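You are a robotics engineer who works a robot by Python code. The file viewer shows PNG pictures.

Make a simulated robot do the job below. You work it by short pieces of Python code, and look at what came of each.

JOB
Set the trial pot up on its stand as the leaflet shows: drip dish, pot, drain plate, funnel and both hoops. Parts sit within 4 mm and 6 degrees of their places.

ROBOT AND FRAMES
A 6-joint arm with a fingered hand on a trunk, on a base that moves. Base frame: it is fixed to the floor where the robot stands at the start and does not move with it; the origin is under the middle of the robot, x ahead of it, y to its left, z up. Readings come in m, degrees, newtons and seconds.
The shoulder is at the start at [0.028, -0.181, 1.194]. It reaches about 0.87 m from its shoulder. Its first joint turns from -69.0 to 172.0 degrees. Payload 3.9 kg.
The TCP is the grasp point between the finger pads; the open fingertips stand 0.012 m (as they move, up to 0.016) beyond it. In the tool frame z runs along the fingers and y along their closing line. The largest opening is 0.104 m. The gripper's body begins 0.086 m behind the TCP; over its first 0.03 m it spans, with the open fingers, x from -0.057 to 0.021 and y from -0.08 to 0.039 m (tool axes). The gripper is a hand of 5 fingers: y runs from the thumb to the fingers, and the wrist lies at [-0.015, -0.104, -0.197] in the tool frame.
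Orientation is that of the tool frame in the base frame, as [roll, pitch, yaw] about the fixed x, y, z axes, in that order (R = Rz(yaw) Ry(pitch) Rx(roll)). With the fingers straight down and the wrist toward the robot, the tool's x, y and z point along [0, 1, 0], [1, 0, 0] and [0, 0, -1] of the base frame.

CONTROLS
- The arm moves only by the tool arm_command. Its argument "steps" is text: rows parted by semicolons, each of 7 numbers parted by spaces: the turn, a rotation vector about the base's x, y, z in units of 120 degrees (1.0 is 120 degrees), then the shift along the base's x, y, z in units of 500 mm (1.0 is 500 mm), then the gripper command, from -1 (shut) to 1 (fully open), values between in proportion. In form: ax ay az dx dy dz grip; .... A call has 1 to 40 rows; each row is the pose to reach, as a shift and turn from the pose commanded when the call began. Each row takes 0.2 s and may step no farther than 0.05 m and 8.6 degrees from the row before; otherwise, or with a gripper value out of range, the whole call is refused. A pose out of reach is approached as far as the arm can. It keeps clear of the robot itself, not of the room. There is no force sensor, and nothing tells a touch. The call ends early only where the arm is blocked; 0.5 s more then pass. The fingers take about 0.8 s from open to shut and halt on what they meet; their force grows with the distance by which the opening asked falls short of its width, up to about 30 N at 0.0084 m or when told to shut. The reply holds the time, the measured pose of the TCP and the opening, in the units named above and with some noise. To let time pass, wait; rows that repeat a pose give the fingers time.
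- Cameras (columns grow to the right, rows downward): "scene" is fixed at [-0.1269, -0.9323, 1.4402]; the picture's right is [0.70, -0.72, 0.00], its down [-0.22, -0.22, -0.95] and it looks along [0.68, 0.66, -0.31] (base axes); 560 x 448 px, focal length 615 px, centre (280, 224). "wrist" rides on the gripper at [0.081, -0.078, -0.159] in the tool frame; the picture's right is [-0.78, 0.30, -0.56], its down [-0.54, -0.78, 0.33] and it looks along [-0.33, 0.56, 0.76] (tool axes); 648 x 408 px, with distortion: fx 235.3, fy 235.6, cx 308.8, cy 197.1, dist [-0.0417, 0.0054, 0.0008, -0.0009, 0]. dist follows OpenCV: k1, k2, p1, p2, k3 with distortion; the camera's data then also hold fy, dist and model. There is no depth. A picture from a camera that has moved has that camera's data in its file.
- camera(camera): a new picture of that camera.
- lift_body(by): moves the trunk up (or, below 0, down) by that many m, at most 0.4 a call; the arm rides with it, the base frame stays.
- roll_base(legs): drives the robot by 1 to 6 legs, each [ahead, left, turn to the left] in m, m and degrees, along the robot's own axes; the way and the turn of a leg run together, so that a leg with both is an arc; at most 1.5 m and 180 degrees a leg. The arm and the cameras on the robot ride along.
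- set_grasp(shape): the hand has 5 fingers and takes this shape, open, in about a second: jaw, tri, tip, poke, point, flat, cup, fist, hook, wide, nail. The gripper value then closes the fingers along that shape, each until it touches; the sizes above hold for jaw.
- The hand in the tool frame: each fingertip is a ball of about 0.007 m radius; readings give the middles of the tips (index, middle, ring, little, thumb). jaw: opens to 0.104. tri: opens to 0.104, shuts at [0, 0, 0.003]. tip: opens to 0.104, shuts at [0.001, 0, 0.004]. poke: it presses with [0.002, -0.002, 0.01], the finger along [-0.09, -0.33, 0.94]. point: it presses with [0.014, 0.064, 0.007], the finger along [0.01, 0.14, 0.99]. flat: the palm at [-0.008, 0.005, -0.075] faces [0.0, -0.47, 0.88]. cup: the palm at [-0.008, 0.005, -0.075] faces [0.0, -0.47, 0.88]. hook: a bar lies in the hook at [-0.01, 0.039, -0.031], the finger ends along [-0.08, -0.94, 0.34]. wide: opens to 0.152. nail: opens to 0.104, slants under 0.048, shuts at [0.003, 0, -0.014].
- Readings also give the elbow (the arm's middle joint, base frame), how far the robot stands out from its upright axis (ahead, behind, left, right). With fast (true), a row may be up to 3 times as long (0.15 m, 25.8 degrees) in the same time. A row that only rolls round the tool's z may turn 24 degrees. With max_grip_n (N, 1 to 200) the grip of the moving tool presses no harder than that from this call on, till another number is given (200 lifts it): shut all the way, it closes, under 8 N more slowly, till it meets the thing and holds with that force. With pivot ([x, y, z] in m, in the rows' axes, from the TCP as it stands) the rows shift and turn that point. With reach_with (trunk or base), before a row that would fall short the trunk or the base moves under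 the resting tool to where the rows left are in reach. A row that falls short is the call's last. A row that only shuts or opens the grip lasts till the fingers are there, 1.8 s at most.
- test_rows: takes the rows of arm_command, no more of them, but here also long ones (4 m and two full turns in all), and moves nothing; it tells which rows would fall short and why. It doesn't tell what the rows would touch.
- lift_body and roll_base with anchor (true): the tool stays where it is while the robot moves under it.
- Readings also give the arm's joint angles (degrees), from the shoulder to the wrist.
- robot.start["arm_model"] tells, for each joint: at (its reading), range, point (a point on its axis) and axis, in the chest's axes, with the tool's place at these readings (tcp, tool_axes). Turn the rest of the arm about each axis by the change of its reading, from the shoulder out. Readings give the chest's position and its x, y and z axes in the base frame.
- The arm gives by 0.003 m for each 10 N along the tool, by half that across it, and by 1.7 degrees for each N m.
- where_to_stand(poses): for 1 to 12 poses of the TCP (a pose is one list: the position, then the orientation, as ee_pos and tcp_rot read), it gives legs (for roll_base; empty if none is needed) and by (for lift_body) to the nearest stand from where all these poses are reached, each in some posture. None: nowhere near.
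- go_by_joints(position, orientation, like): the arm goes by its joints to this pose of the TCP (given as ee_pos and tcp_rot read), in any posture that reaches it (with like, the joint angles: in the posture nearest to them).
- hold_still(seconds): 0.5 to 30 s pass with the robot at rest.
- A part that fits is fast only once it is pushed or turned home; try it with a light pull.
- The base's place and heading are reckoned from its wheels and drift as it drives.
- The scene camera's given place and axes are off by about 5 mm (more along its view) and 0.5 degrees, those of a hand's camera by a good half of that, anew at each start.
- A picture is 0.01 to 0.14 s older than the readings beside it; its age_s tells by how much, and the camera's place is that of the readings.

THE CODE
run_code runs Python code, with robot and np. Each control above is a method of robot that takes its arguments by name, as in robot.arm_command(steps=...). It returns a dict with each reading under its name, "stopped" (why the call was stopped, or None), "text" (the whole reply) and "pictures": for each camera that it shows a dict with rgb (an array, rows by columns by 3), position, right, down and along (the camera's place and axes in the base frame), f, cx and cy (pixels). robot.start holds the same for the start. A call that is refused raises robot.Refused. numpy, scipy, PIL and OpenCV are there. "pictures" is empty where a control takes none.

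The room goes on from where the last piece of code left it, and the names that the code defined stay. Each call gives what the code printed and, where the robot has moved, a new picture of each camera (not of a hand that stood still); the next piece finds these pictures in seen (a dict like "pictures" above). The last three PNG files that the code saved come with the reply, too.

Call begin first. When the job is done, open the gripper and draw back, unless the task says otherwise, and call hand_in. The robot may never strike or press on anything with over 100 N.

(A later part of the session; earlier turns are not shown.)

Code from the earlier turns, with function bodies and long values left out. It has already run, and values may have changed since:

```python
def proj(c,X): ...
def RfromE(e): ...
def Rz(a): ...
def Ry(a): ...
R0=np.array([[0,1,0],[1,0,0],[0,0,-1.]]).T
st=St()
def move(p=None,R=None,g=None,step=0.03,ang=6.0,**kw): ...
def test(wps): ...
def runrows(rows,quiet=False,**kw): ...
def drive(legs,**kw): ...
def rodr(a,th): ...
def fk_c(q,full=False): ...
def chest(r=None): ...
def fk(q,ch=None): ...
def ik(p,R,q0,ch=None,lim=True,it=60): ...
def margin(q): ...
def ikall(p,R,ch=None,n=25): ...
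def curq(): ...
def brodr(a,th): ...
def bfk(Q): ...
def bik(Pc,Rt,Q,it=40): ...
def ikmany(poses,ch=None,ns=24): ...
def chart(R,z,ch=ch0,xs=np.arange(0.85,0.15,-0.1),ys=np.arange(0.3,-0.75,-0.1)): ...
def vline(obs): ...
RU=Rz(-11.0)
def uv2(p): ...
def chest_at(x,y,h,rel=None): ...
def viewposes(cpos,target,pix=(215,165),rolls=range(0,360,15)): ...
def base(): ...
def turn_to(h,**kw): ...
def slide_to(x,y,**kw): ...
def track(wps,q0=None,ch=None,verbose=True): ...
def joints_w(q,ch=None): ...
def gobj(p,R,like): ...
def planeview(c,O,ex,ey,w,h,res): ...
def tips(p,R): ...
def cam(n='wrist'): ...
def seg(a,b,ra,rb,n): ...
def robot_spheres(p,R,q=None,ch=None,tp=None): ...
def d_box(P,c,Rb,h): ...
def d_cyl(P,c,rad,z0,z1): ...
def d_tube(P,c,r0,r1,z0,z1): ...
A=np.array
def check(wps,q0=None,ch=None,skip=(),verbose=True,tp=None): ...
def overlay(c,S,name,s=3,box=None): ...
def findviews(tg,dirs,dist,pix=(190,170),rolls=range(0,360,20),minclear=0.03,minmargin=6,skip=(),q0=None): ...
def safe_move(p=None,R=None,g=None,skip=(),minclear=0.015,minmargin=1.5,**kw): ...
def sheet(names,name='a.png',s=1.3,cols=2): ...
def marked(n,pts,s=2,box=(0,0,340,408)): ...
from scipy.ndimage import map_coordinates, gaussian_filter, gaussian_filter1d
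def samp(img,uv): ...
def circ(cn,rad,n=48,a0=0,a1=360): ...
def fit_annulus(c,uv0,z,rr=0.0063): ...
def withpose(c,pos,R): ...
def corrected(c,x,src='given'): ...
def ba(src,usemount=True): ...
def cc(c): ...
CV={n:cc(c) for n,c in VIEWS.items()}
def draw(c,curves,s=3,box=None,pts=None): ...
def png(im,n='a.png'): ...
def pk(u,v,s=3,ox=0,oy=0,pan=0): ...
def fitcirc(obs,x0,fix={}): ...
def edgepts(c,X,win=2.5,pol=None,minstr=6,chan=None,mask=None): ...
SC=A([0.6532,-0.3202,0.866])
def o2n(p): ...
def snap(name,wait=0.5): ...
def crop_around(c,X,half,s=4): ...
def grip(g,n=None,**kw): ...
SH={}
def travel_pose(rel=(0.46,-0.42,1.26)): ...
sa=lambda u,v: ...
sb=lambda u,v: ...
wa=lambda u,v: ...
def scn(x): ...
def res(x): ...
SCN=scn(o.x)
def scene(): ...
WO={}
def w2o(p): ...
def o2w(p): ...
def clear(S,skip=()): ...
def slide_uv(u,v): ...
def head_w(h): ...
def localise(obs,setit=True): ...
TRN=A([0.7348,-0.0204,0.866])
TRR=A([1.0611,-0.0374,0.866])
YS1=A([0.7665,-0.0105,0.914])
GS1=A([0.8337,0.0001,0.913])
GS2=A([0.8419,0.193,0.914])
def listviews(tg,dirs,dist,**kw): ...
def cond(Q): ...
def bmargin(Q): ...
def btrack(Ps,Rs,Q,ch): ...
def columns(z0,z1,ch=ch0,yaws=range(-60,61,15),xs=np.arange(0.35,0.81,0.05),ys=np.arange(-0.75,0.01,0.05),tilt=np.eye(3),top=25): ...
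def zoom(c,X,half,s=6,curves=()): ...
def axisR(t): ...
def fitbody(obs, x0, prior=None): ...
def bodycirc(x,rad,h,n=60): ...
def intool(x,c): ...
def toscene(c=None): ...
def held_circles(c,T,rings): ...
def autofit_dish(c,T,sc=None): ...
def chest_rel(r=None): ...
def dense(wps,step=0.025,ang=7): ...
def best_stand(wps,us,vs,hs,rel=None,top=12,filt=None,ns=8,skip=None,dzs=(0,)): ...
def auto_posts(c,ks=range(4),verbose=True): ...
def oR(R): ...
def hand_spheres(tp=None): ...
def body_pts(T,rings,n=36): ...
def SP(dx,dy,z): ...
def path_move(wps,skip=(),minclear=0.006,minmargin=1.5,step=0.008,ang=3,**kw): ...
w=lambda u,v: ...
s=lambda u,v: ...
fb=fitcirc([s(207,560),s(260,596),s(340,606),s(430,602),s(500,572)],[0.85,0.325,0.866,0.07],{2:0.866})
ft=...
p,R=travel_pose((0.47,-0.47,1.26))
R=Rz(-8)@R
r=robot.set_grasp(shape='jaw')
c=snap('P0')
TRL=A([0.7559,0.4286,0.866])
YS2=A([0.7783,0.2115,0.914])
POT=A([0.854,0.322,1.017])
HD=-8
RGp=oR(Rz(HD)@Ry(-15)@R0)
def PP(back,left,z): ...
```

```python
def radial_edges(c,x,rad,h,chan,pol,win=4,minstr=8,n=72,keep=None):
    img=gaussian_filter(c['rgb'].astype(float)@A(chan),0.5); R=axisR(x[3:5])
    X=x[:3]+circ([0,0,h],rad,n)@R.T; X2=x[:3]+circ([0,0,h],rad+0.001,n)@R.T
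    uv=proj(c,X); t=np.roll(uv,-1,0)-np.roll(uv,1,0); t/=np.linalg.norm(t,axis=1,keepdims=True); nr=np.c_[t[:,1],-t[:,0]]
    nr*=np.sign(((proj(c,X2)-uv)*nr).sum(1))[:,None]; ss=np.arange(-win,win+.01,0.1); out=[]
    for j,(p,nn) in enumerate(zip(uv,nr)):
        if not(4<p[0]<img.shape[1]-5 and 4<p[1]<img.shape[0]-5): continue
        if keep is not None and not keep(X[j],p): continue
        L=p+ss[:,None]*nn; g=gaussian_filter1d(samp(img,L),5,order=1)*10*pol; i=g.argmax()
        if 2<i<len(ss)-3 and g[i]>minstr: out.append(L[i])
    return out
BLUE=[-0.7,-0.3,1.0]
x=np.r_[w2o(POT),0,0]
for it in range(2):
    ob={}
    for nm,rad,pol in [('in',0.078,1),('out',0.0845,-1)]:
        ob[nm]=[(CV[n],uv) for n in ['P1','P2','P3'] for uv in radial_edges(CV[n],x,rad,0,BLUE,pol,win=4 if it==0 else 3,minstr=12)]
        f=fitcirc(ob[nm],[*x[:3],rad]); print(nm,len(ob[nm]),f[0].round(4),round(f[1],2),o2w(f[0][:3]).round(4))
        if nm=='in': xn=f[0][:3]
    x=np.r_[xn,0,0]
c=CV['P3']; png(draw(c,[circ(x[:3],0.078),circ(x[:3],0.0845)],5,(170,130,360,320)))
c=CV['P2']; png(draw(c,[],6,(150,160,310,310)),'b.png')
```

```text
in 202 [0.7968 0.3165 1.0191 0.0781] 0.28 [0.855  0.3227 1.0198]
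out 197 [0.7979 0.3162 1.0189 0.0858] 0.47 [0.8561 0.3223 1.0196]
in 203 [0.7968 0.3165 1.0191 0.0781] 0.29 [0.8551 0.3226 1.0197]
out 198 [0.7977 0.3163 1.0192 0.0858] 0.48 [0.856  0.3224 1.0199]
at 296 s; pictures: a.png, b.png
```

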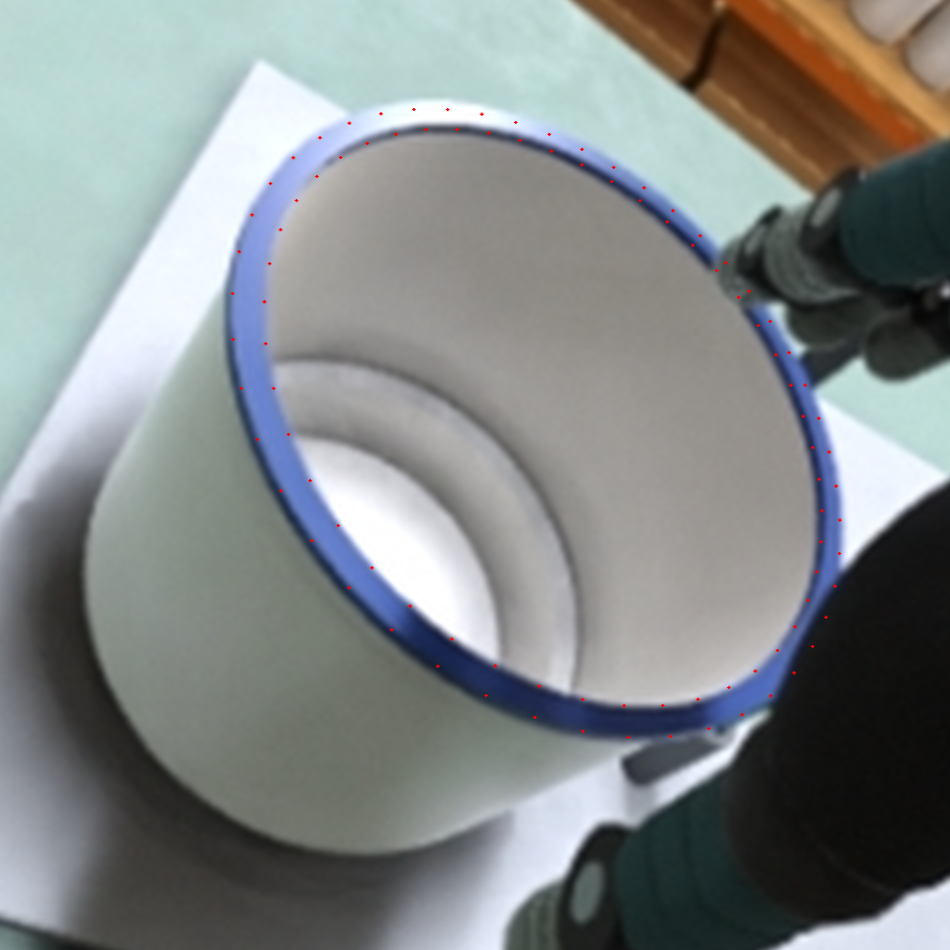

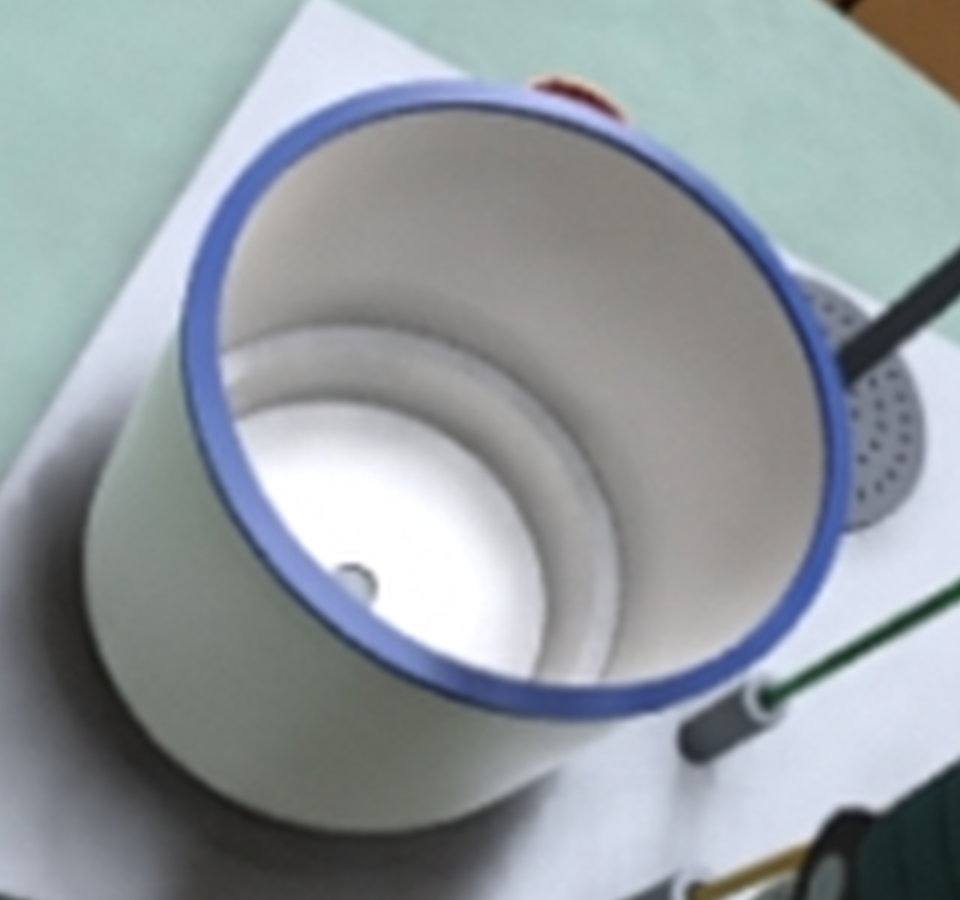

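```python
POTo=x[:3].copy(); POT=o2w(POTo); fx={0:POTo[0],1:POTo[1]}
a=lambda u,v:(CV['P3'],pk(u,v,5,170,130)); b=lambda u,v:(CV['P2'],pk(u,v,6,150,160))
print('body bottom',fitcirc([a(85,570),a(180,765),a(360,855),a(110,680),b(84,560),b(170,750),b(365,833),b(450,820)],[*POTo[:2],0.89,0.081],fx))
print('inner shoulder',fitcirc([a(310,359),a(480,425),a(581,630),a(560,530),b(340,325),b(520,385),b(622,570),b(240,345)],[*POTo[:2],0.89,0.078],fx))
print('floor',fitcirc([a(320,436),a(440,497),a(500,640),b(325,400),b(470,455),b(545,605),b(245,415)],[*POTo[:2],0.87,0.065],fx))
print('foot (scene)',fitcirc([s(207,560),s(260,596),s(340,606),s(430,602),s(500,572)],[*POT[:2],0.866,0.07],{0:POT[0],1:POT[1]}))
print('body bottom (scene)',fitcirc([s(190,505),s(240,540),s(340,553),s(430,548),s(500,525)],[*POT[:2],0.89,0.08],{0:POT[0],1:POT[1],3:0.081}))
for g in [-1,-0.4]: print(SH['jaw',g][0]['fingertips'])
# side view of the closed jaw against tool grid
rj,cj=SH['jaw',-1]; cj2=dict(SCN); cj2['rgb']=cj['rgb']; pj=A(rj['ee_pos']); Rj=RfromE(rj['tcp_rot'])
gr=[pj+A([[xx,yy,zz] for yy in np.arange(-0.06,0.061,0.02) for zz in np.arange(-0.1,0.021,0.02)])@Rj.T for xx in [-0.01]]
png(zoom(cj2,pj+A([0,0,0.05]),55,9,gr)[0])
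```

```text
body bottom (array([0.79677304, 0.31647095, 0.9082137 , 0.08024349]), np.float64(0.5036073305662727))
inner shoulder (array([0.79677304, 0.31647095, 0.90515949, 0.07549839]), np.float64(0.15109079632392466))
floor (array([0.79677304, 0.31647095, 0.87534435, 0.06343392]), np.float64(0.44238203514486246))
foot (scene) (array([0.85505242, 0.3226481 , 0.87066753, 0.07056547]), np.float64(0.31930538436052797))
body bottom (scene) (array([0.85505242, 0.3226481 , 0.89954503, 0.081     ]), np.float64(0.7846614061847966))
[[0.006, 0.0041, 0.0033], [-0.0097, 0.0032, 0.0031], [-0.0273, 0.0033, 0.0], [-0.0417, 0.0048, -0.0118], [-0.0013, 0.0011, 0.0013]]
[[0.0059, 0.0229, 0.0039], [-0.0109, 0.0221, 0.004], [-0.0271, 0.0224, -0.0007], [-0.0429, 0.025, -0.0121], [-0.0004, -0.0234, 0.0033]]
at 296 s; pictures: a.png
```

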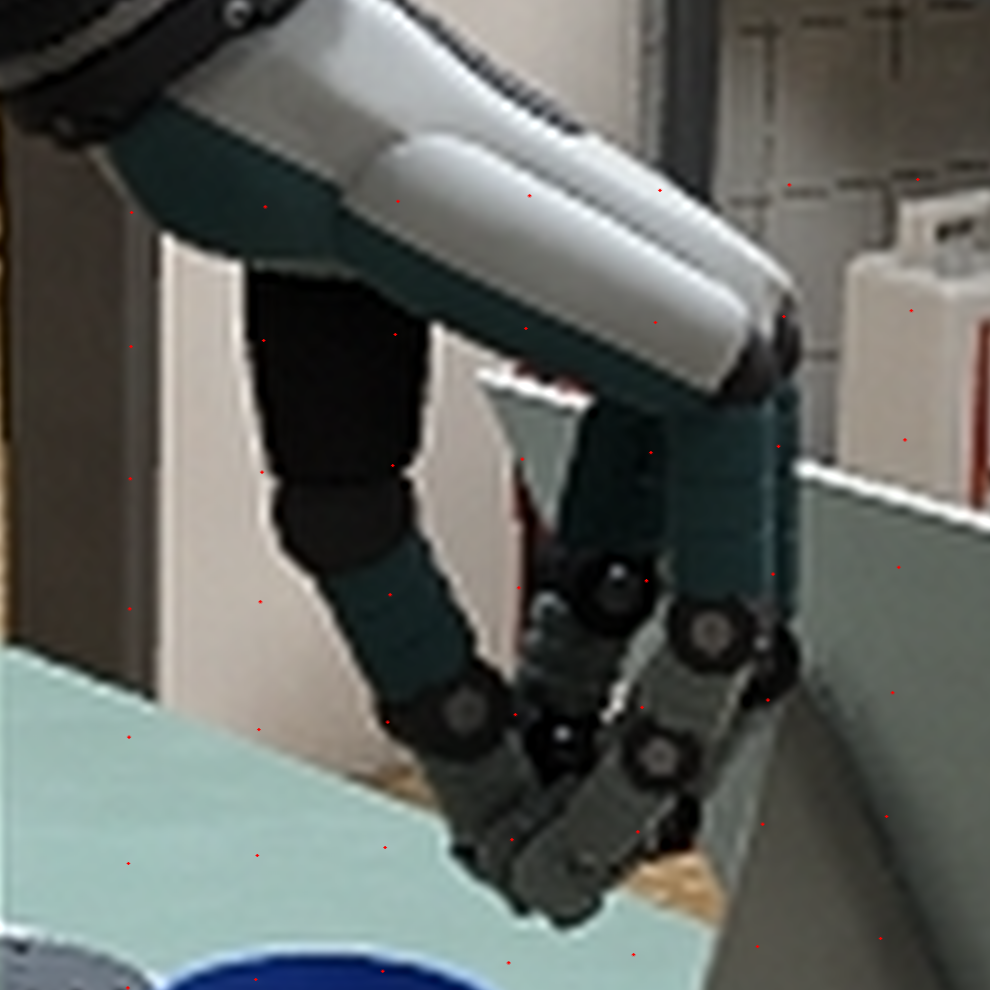

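```python
RGp=oR(Rz(HD)@Ry(-8)@R0)
grip(-0.15,max_grip_n=200)
path_move([(PP(0.079,0.007,1.04),RGp)],skip=('pot',))
path_move([(PP(0.079,0.007,0.975),RGp)],skip=('pot',))
c=snap('P4'); png(draw(c,[circ(POTo,0.078),circ(POTo,0.0845)],4,(170,90,450,340)))
sc=toscene(); png(draw(sc,[],7,(130,140,260,270)),'b.png')
```

```text
t 299.3 pos [0.7163, 0.3264, 1.0789] rot [165.0, 0.1, 83.0] open 0.0445 J [-18.7, 126.2, 0.0, 110.9, 62.7, -76.0, 121.8] base [0.0326, 0.0637, 71.0] stopped None
margin 21 maxstep 3 clear (0.057, 'yellow') end [-24. 126.   0. 106.  68. -68. 120.]
t 301.0 pos [0.7188, 0.3346, 1.0399] rot [171.7, 0.2, 83.0] open 0.0445 J [-24.2, 127.6, 0.0, 106.4, 68.6, -67.9, 120.6] base [0.0326, 0.0637, 71.0] stopped None
margin 21 maxstep 2 clear (0.061, 'yellow') end [-33. 125.   0. 105.  62. -63. 128.]
t 303.4 pos [0.7195, 0.3338, 0.9725] rot [171.7, 0.2, 82.9] open 0.0445 J [-33.4, 126.5, 0.0, 106.0, 62.2, -63.9, 128.8] base [0.0326, 0.0637, 71.0] stopped None
at 304 s; pictures: scene, wrist, a.png, b.png
```

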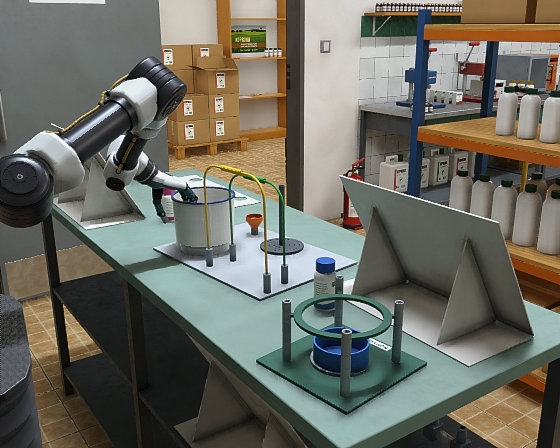

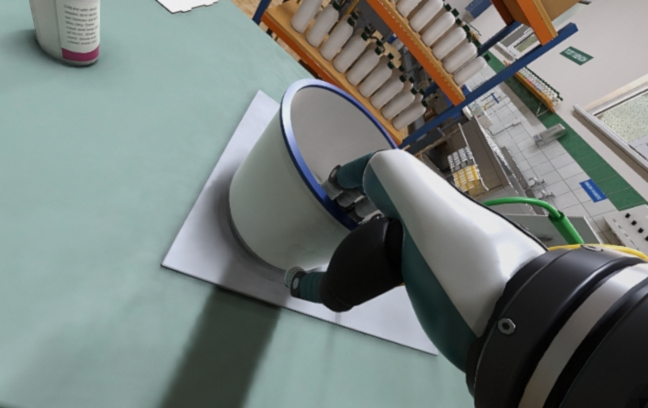

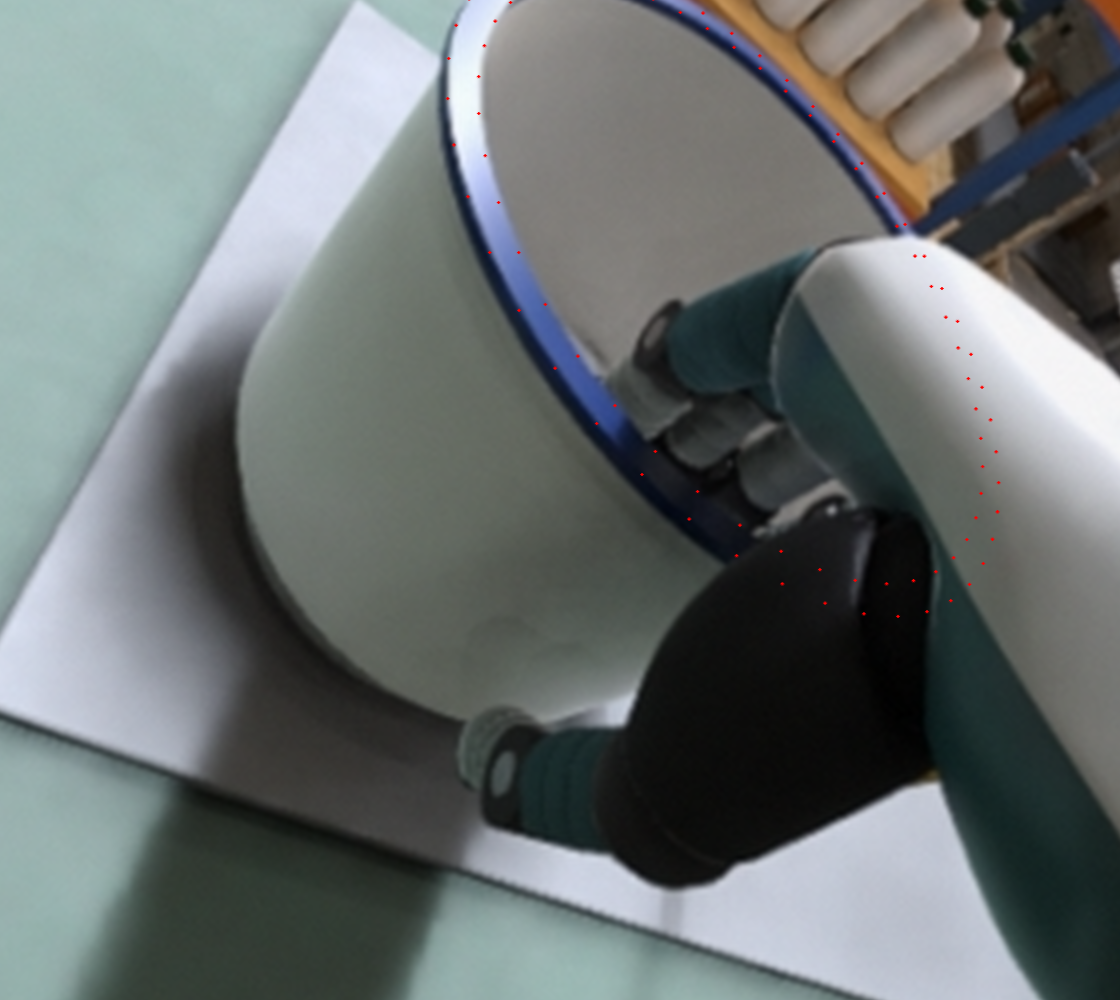

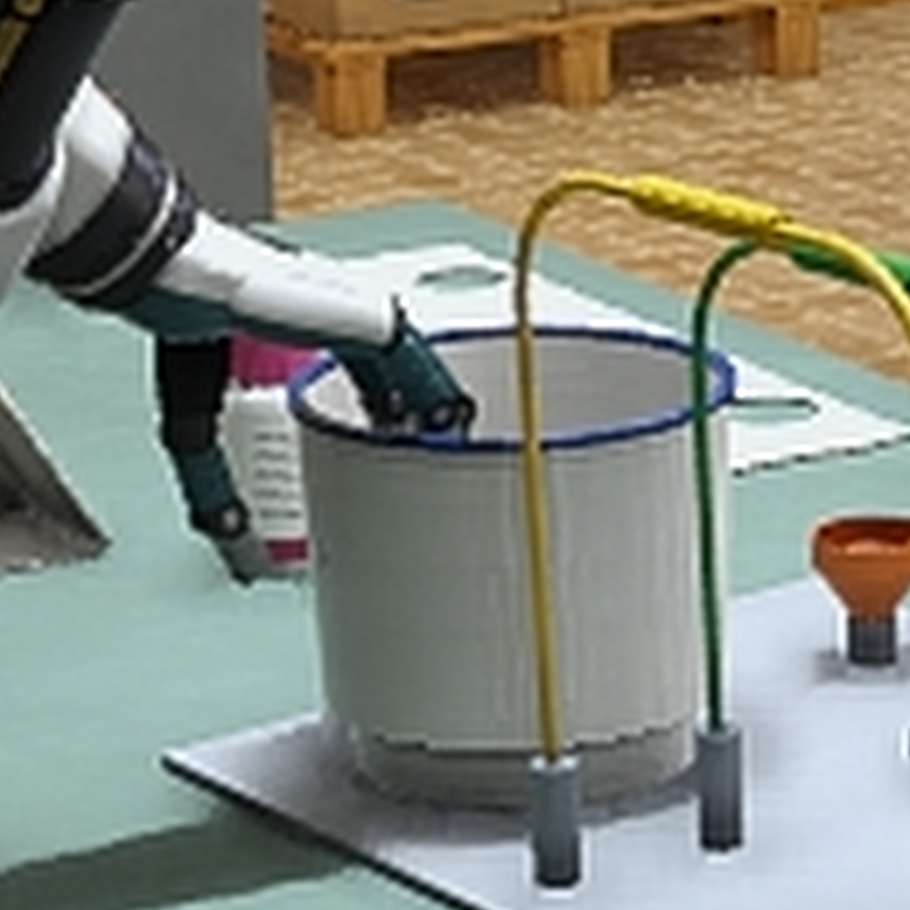

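```python
runrows([(st.p,st.R,g) for g in np.linspace(-0.3,-1,6)]+[(st.p,st.R,-1)]*3)
c1=snap('P5'); print(st.last['fingertips']); s1=toscene()
path_move([(st.p+A([0,0,0.03]),RGp)],skip=('pot',),step=0.004)
c2=snap('P6',1.5); print(st.last['fingertips']); s2=toscene()
png(np.hstack([draw(c1,[circ(POTo,0.078)],3,(170,50,450,340)),draw(c2,[circ(POTo+A([0,0,0.03]),0.078)],3,(170,50,450,340))]))
png(np.hstack([draw(s_,[],6,(130,140,260,270)) for s_ in (s1,s2)]),'b.png')
```

```text
t 307.4 pos [0.7206, 0.3328, 0.9736] rot [171.7, 0.2, 83.1] open 0.0083 J [-33.3, 126.2, 0.0, 106.0, 61.9, -63.9, 128.6] base [0.0326, 0.0636, 71.0] stopped None
[[0.007, 0.0095, 0.003], [-0.0112, 0.0084, 0.0006], [-0.0279, 0.0103, 0.0002], [-0.0419, 0.0145, -0.0129], [0.0027, -0.0022, -0.0006]]
margin 22 maxstep 3 clear (0.061, 'yellow') end [-29. 125.   0. 106.  64. -66. 124.]
t 309.8 pos [0.7198, 0.3339, 1.003] rot [172.3, 0.0, 82.9] open 0.0082 J [-28.6, 126.2, 0.0, 106.5, 65.2, -65.8, 124.6] base [0.0326, 0.0637, 71.0] stopped None
[[0.0057, 0.0108, 0.0047], [-0.0112, 0.0084, 0.0006], [-0.027, 0.0075, 0.001], [-0.0418, 0.0139, -0.0117], [0.0034, -0.0031, -0.0006]]
at 311 s; pictures: scene, wrist, a.png, b.png
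```

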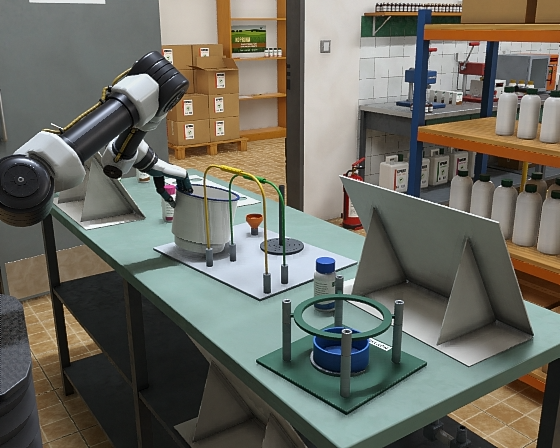

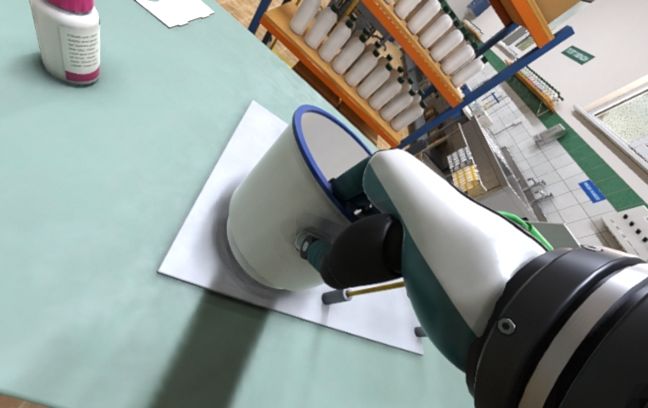

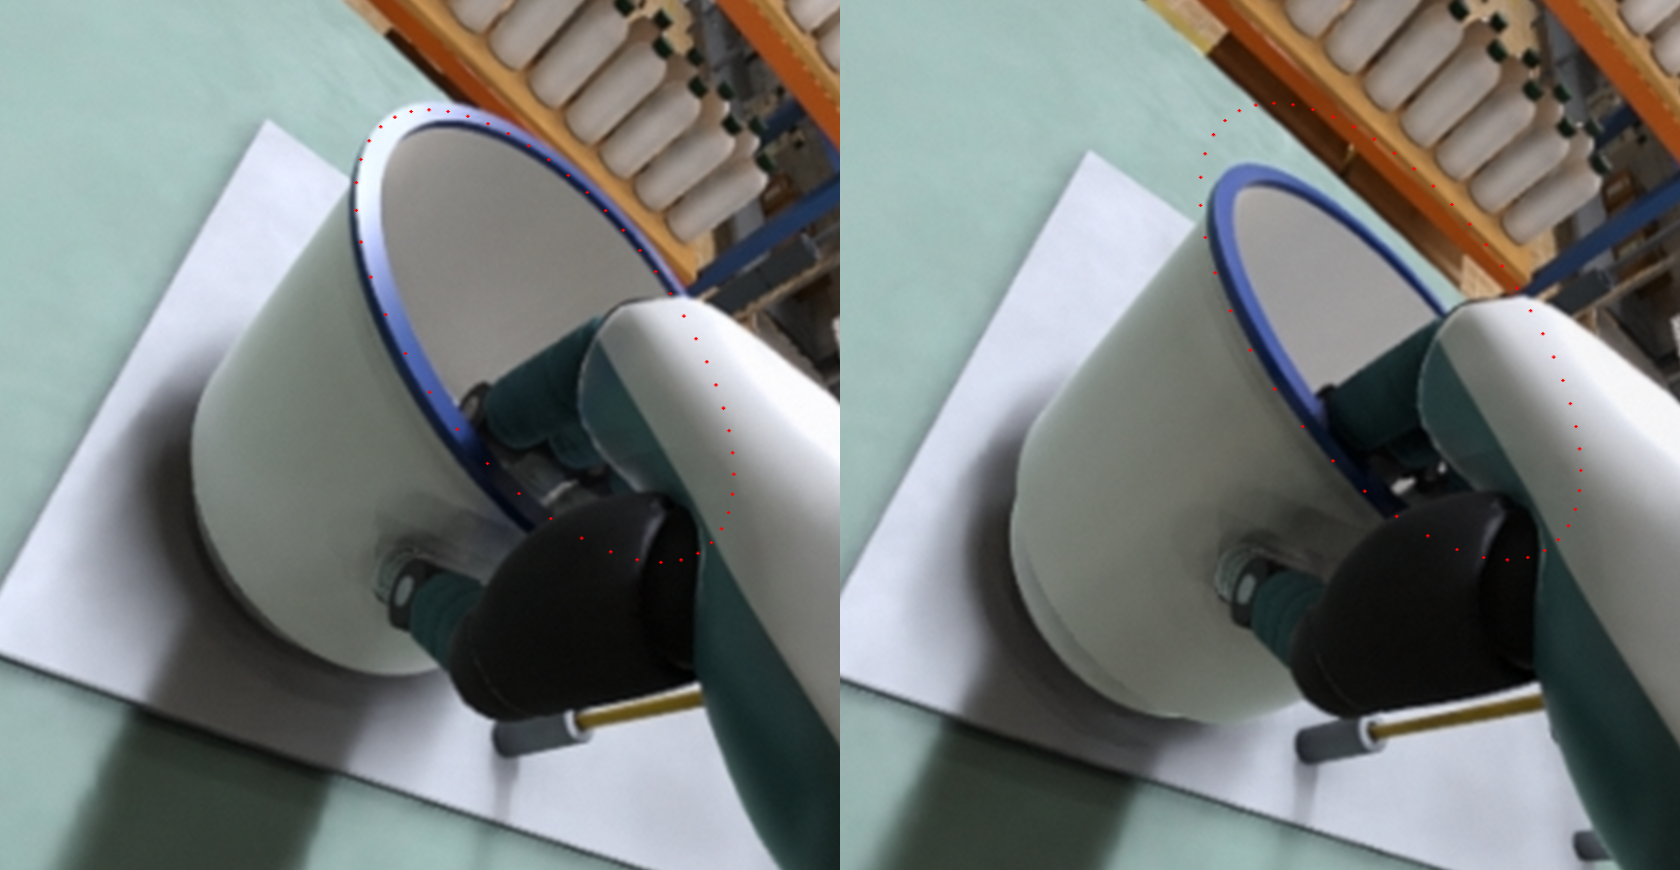

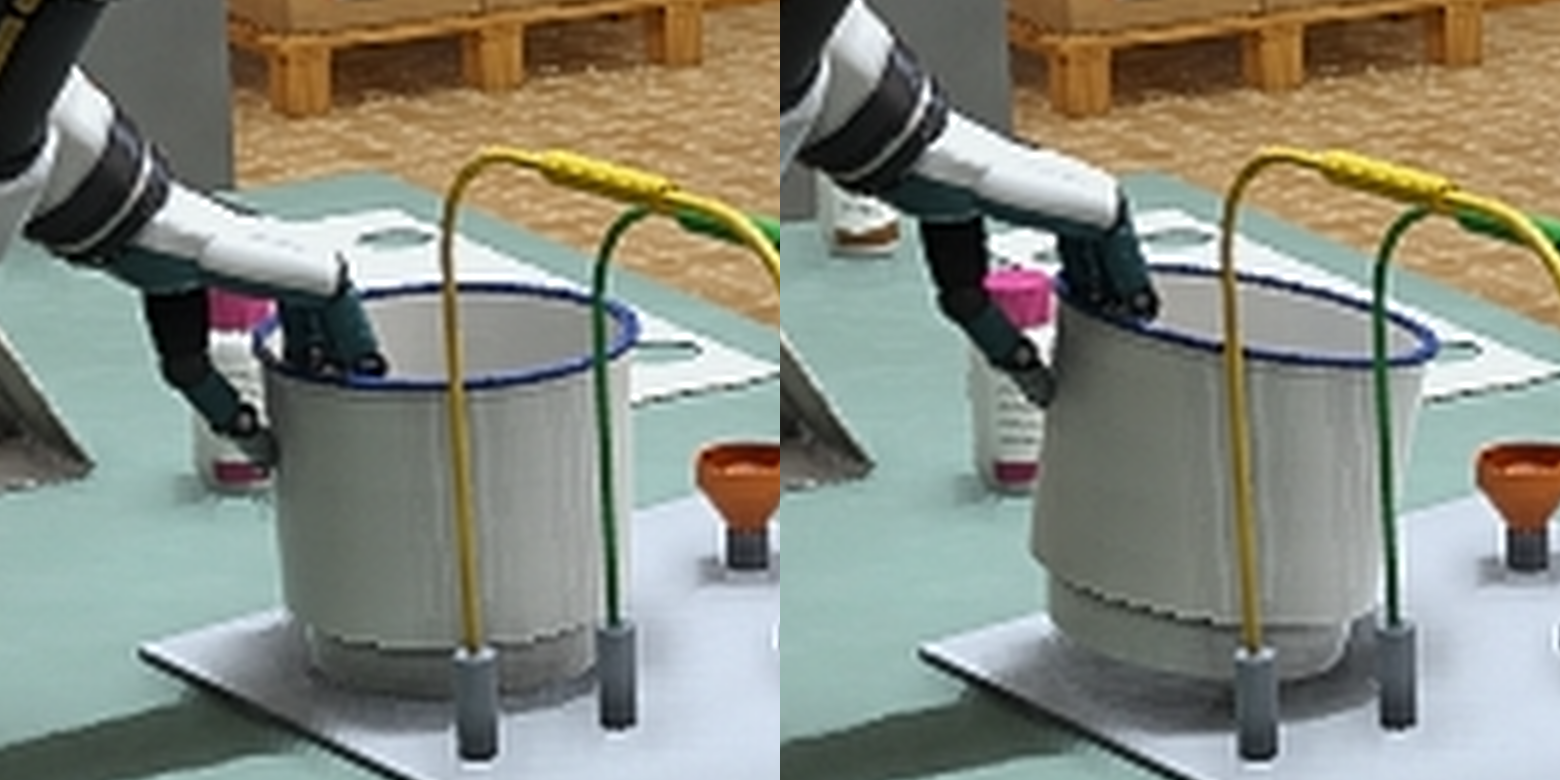

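```python
path_move([(st.p+A([0,0,0.02]),RGp)],skip=('pot',),step=0.004)
c2=snap('P7',1); s2=toscene()
RG2=oR(Rz(HD)@Ry(-18)@R0)
path_move([(st.p,RG2)],skip=('pot',),step=0.004,ang=2)
c3=snap('P8',1); s3=toscene()
c4=snap('P9',10); s4=toscene(); print(st.last['fingertips'])
png(np.hstack([draw(c_,[],2.4,(200,50,430,340)) for c_ in (c2,c3,c4)]))
png(np.hstack([draw(s_,[],5,(145,140,255,270)) for s_ in (s2,s3,s4)]),'b.png')
```

```text
margin 21 maxstep 2 clear (0.061, 'yellow') end [-26. 126.   0. 106.  66. -67. 122.]
t 312.6 pos [0.7206, 0.3342, 1.0232] rot [172.1, 0.1, 82.9] open 0.0073 J [-25.9, 126.8, 0.0, 106.6, 67.1, -67.1, 122.3] base [0.0326, 0.0637, 71.0] stopped None
margin 21 maxstep 5 clear (0.061, 'yellow') end [-29. 126.   0. 110.  55. -74. 131.]
t 315.9 pos [0.7196, 0.3335, 1.0234] rot [161.9, 0.0, 83.2] open 0.0078 J [-28.6, 126.5, 0.0, 110.8, 55.2, -74.2, 131.5] base [0.0326, 0.0637, 71.0] stopped None
[[0.005, 0.0105, 0.0036], [-0.0108, 0.0066, 0.0008], [-0.0271, 0.0079, 0.0022], [-0.0417, 0.0139, -0.0116], [0.0006, -0.0038, 0.0002]]
at 327 s; pictures: scene, wrist, a.png, b.png
```

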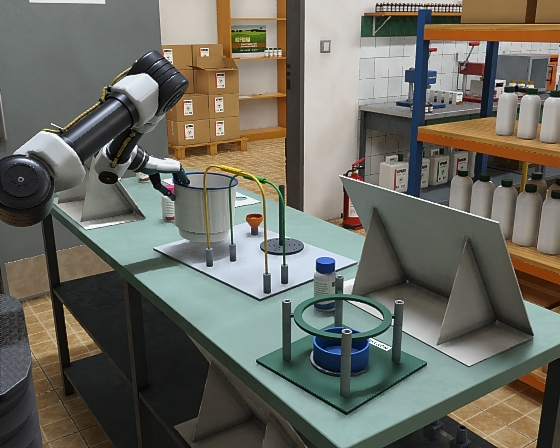

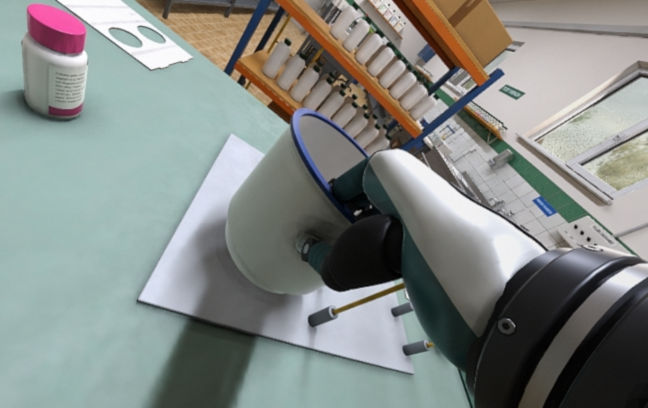

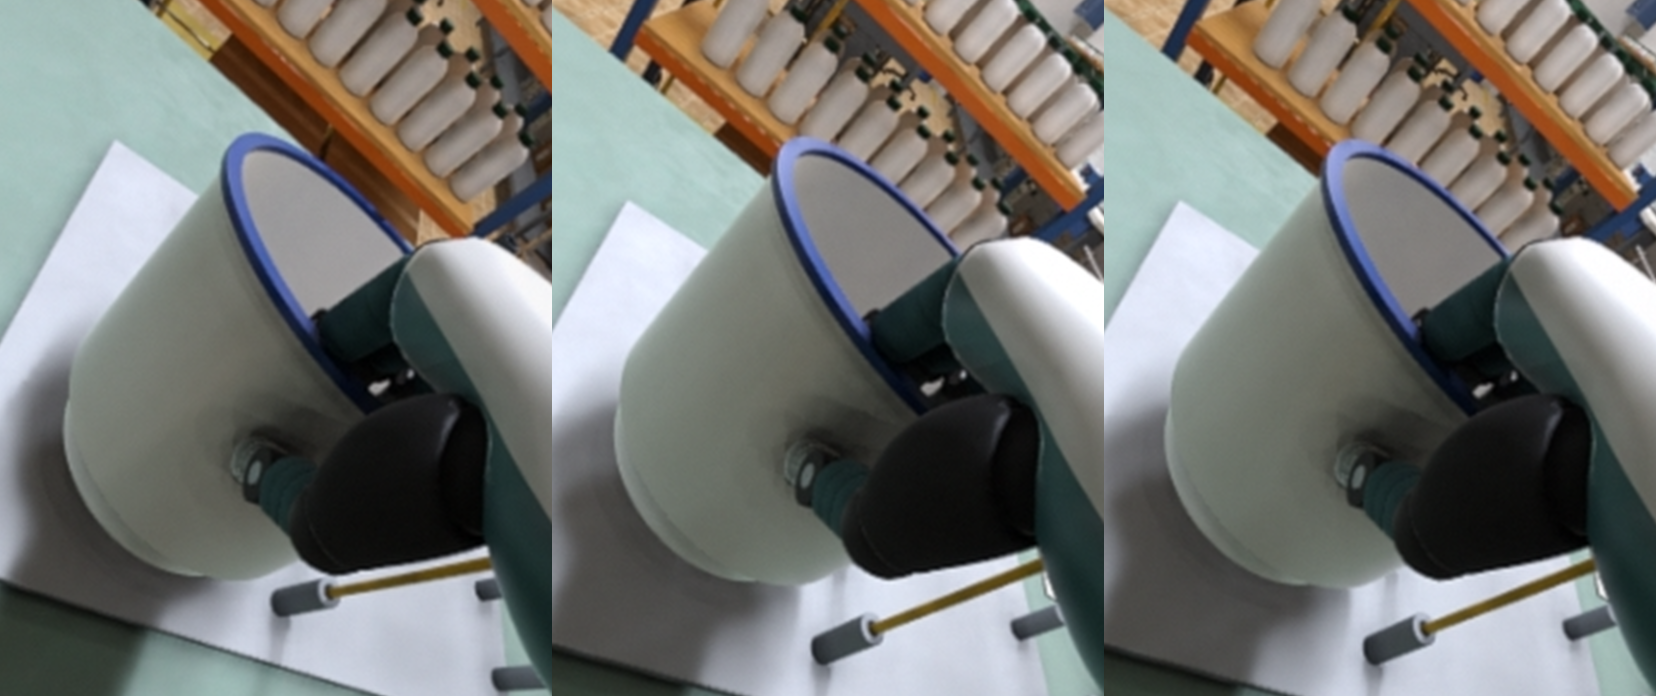

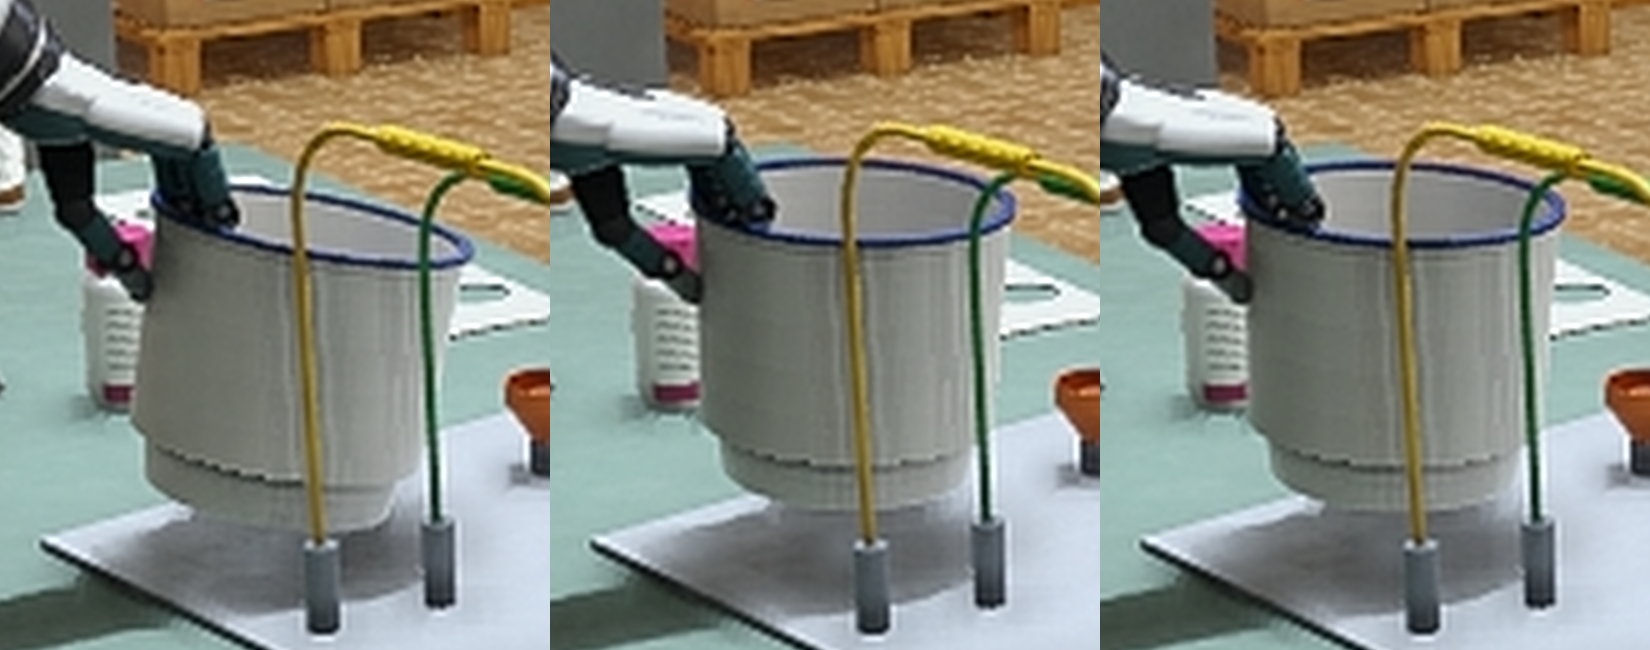

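```python
def fit_pot(c,sc,x0,extra=(),its=3,verbose=True):
    x=A(x0,float)
    for it in range(its):
        obs=[]
        for cam_,ms in [(c,12),(sc,10)]:
            if cam_ is None: continue
            win=[6,3,2][min(it,2)] if cam_ is c else [3,2,1.5][min(it,2)]
            if cam_ is c:
                keep=lambda X,p: p[0]<362 and not(p[0]>322 and p[1]>160)
                obs+=[(cam_,uv,0.0781,0) for uv in radial_edges(cam_,x,0.0781,0,BLUE,1,win,ms,keep=keep)]
                obs+=[(cam_,uv,0.0858,0) for uv in radial_edges(cam_,x,0.0858,0,BLUE,-1,win,ms,keep=keep)]
            else:
                img=gaussian_filter(cam_['rgb'].astype(float)@A(BLUE),0.6); X=bodycirc(x,0.082,-0.0005,48); uv=proj(cam_,X)
                t=np.roll(uv,-1,0)-np.roll(uv,1,0); t/=np.linalg.norm(t,axis=1,keepdims=True); ss=np.arange(-win-1,win+1.01,0.1)
                for p,tt in zip(uv,t):
                    L=p+ss[:,None]*A([tt[1],-tt[0]]); g=gaussian_filter1d(samp(img,L),4); i=g.argmax()
                    if 3<i<len(ss)-4 and g[i]>25: obs.append((cam_,L[i],0.082,-0.0005))
        x,e=fitbody(obs+list(extra),x)
    if verbose: print('n',len(obs),'med',np.median(np.abs(e)).round(2),'extra',e[len(obs):].round(1),'tilt',np.degrees(x[3:]).round(1))
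    return x
x=fit_pot(c4,s4,np.r_[POTo+A([0.004,0,0.046]),0,0]); PTl=intool(x,c4); print(PTl)
PR=[(0.082,0),(0.081,-0.12),(0.069,-0.15)]
png(np.hstack([draw(c4,[bodycirc(x,*a_) for a_ in PR],4,(200,90,400,310)),draw(s4,[bodycirc(x,*a_,30) for a_ in PR],8,(155,150,255,260))]))
print('base',RU.T@o2w(np.r_[base()[:2],0]))
for hd in [-60,-40,-20]:
    Rg=Rz(hd)@Ry(-19)@R0; pg=A([*SC[:2],0])-Rz(hd)@A([0.079,0,0])
    print('hd',hd); _=best_stand([(pg+A([0,0,1.25]),Rg),(pg+A([0,0,1.03]),Rg)],[0.05,0.1,0.15],[0.0,0.1,0.2],range(-10,51,5),filt=lambda q:q[1]>80 and q[4]>0,skip=('pot','bench'),ns=6,top=4)
```

```text
n 25 med 0.56 extra [] tilt [0.2 2.1]
(array([-0.00105401,  0.09713275, -0.00456648]), array([ 2.82878593e-04,  3.45130647e-01, -9.38554610e-01]))
base [0.06752285 0.10120253 0.00066916]
hd -60
[ 0.05  0.2  10.    0.  ] m12 c0.066 [  4 135   0 115  74 -79 104] [-18 110   0 124  41 -87 123] (0.038, 'posts')
[ 0.05  0.1  20.    0.  ] m10 c0.054 [  8 137   0 122  80 -89 112] [ -16  109    0  131   46 -100  132] (0.038, 'posts')
[0.1 0.2 5.  0. ] m6 c0.068 [  6 141   0 123  78 -75 108] [-19 116   0 132  42 -87 130] (0.038, 'posts')
[ 0.1  0.2 10.   0. ] m5 c0.027 [ 15 127   0 125  72 -91 103] [  -6   86    0  133   27 -106  107] (0.038, 'posts')
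hd -40
[0.05 0.2  0.   0.  ] m11 c0.073 [  4 136   0 117  72 -55  90] [-20 112   0 124  29 -64 111] (0.036, 'posts')
[0.1 0.2 0.  0. ] m10 c0.026 [ 15 126   0 126  69 -67  87] [ -6  85   0 133  23 -82  89] (0.036, 'posts')
[ 0.05  0.1  10.    0.  ] m9 c0.059 [ 10 137   0 126  73 -67  99] [-17 107   0 134  31 -82 116] (0.036, 'posts')
[ 0.1  0.2 -5.   0. ] m7 c0.072 [  7 140   0 124  73 -52  93] [-20 114   0 131  27 -65 115] (0.036, 'posts')
hd -20
[ 0.05  0.2  -5.    0.  ] m17 c0.045 [  5 130   0 112  80 -36  62] [-15 101   0 118  28 -42  85] (0.048, 'posts')
[  0.1   0.2 -10.    0. ] m15 c0.043 [  8 132   0 119  79 -35  64] [-14 101   0 125  25 -44  86] (0.048, 'posts')
[0.05 0.1  0.   0.  ] m10 c0.060 [  7 137   0 122  73 -40  80] [-19 109   0 128  22 -52 103] (0.048, 'posts')
[ 0.1  0.1 -5.   0. ] m5 c0.061 [ 10 142   0 129  73 -37  84] [-20 112   0 135  19 -54 108] (0.048, 'posts')
at 327 s; pictures: a.png
```

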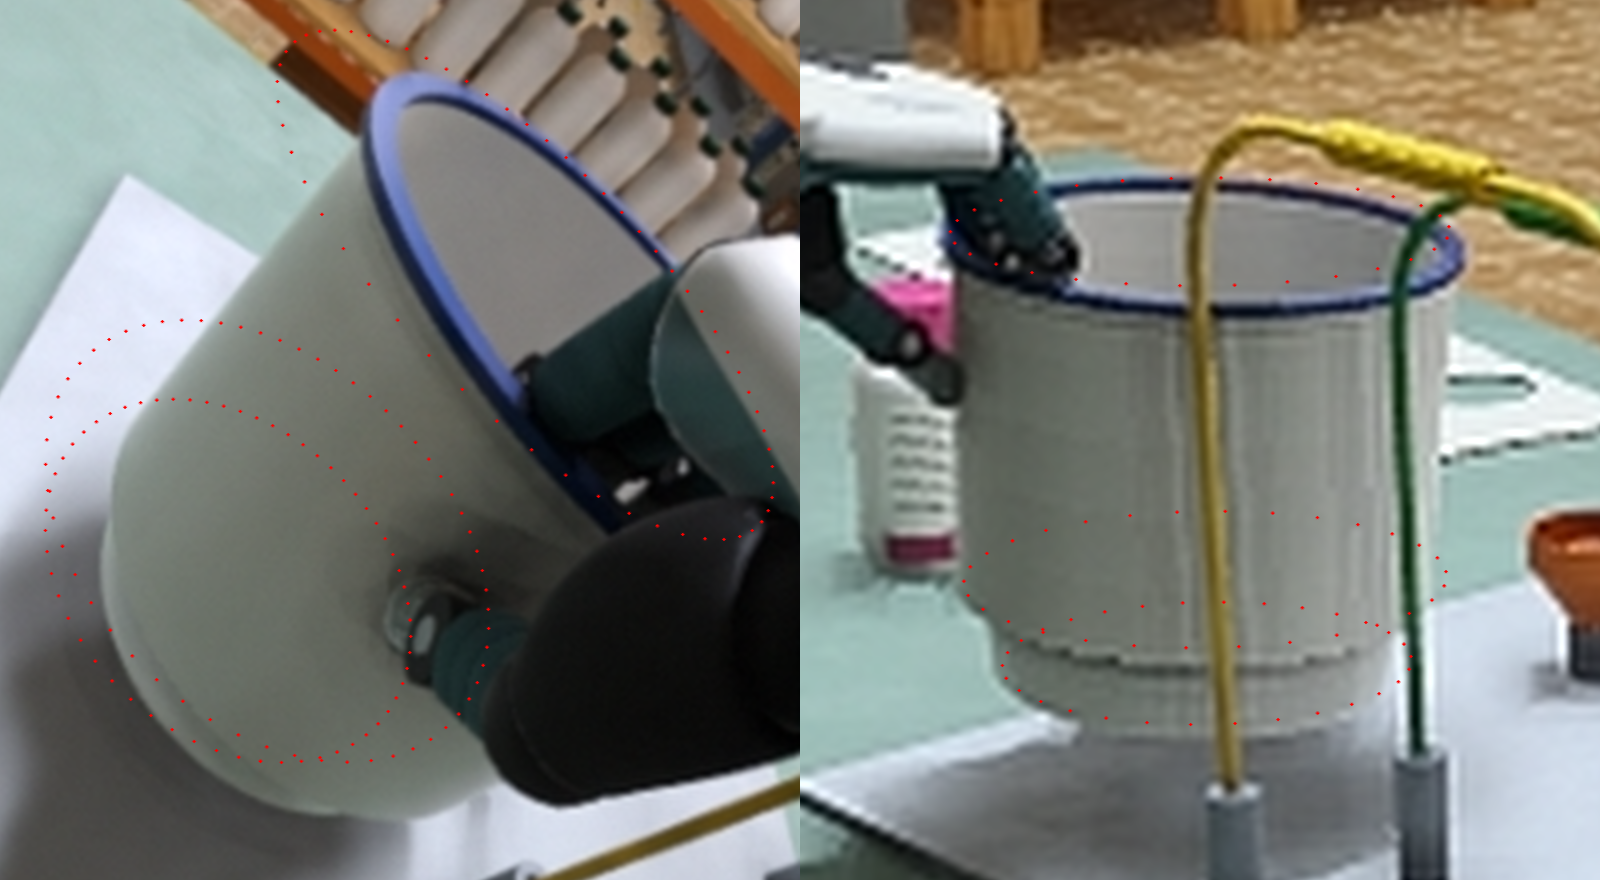

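```python
w=lambda u,v,r,h=0:(c4,pk(u,v,4,200,90),r,h); s=lambda u,v,r,h=0:(s4,pk(u,v,8,155,150,800),r,h)
obs=[w(398,140,.078),w(430,103,.078),w(520,135,.078),w(660,280,.078),w(440,270,.078),w(500,365,.078),w(415,72,.0855),w(520,115,.0855),w(361,140,.0855),w(470,380,.0855),
 w(102,565,.069,-.15),w(200,745,.069,-.15),w(420,819,.081,-.12),w(113,470,.081,-.12),s(1460,252,.082),s(1230,310,.082),s(1160,184,.082),s(950,235,.082),s(1100,300,.082),s(1200,740,.069,-.15),s(1200,668,.081,-.12)]
x,e=fitbody(obs,np.r_[POTo+A([0.004,0,0.046]),0,0]); print(e.round(1),np.degrees(x[3:]))
x=fit_pot(c4,s4,x,obs[10:14]+obs[19:]); PTl=intool(x,c4); print(PTl)
png(np.hstack([draw(c4,[bodycirc(x,*a_) for a_ in PR],4,(200,90,400,310)),draw(s4,[bodycirc(x,*a_,30) for a_ in PR],8,(155,150,255,260))]))
for hd in [-45,-30,-15]:
    Rg=Rz(hd)@Ry(-19)@R0; pg=A([*SC[:2],0])-Rz(hd)@A([0.079,0,0])
    print('hd',hd); _=best_stand([(pg+A([0,0,1.16]),Rg),(pg+A([0,0,1.03]),Rg)],[0.02,0.06,0.1],[0.0,0.1,0.15,0.2,0.25,0.3],range(-20,41,5),filt=lambda q:q[1]>80 and q[4]>0,ns=6,top=4)
```

```text
[-0.4 -0.7 -1.3 -5.3 -1.4 -1.5  1.5  0.7  1.9  2.1 -0.2 -3.   0.3  0.1
 -0.8  0.6 -0.6  1.5  0.4 -0.4 -0. ] [2.37478409 1.69130857]
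n 70 med 0.29 extra [-0.5 -3.3 -0.  -0.2  0.2  0.7] tilt [2.4 2.8]
(array([-0.02559271,  0.09090429, -0.01067618]), array([-0.03491919,  0.36135215, -0.93177534]))
hd -45
[0.02 0.3  0.   0.  ] m31 c0.069 [ -4 116   0 108  53 -58  88] [-20 107   0 109  32 -56 102] 
[ 0.06  0.3  -5.    0.  ] m27 c0.075 [ -5 120   0 114  53 -56  92] [-21 111   0 114  30 -55 107] 
[0.02 0.2  5.   0.  ] m24 c0.074 [ -3 121   0 119  54 -68 100] [-20 111   0 120  33 -68 113] 
[  0.1   0.3 -10.    0. ] m23 c0.078 [ -5 124   0 119  53 -54  96] [-22 115   0 119  28 -55 112] 
hd -30
[0.02 0.2  0.   0.  ] m26 c0.061 [ -1 116   0 117  52 -52  85] [-18 106   0 117  27 -51  99] 
[  0.1   0.3 -15.    0. ] m23 c0.055 [ -6 124   0 114  55 -34  81] [-24 115   0 113  22 -34 103] 
[ 0.02  0.3  -5.    0.  ] m30 c0.055 [ -6 117   0 104  59 -39  72] [-21 108   0 104  30 -34  93] 
[ 0.06  0.2  -5.    0.  ] m20 c0.066 [ -2 121   0 122  51 -49  90] [-20 111   0 122  24 -50 105] 
hd -15
[0.02 0.1  0.   0.  ] m21 c0.059 [ -3 123   0 122  52 -40  85] [-21 113   0 121  21 -41 103] 
[ 0.06  0.15 -5.    0.  ] m19 c0.046 [  2 116   0 124  55 -41  74] [-16 104   0 123  25 -41  89] 
[ 0.02  0.2  -5.    0.  ] m27 c0.043 [ -5 120   0 111  62 -30  67] [-21 110   0 110  26 -27  91] 
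[  0.06   0.2  -10.     0.  ] m24 c0.042 [ -5 123   0 116  58 -28  72] [-23 114   0 114  19 -26  99]
at 327 s; pictures: a.png
```

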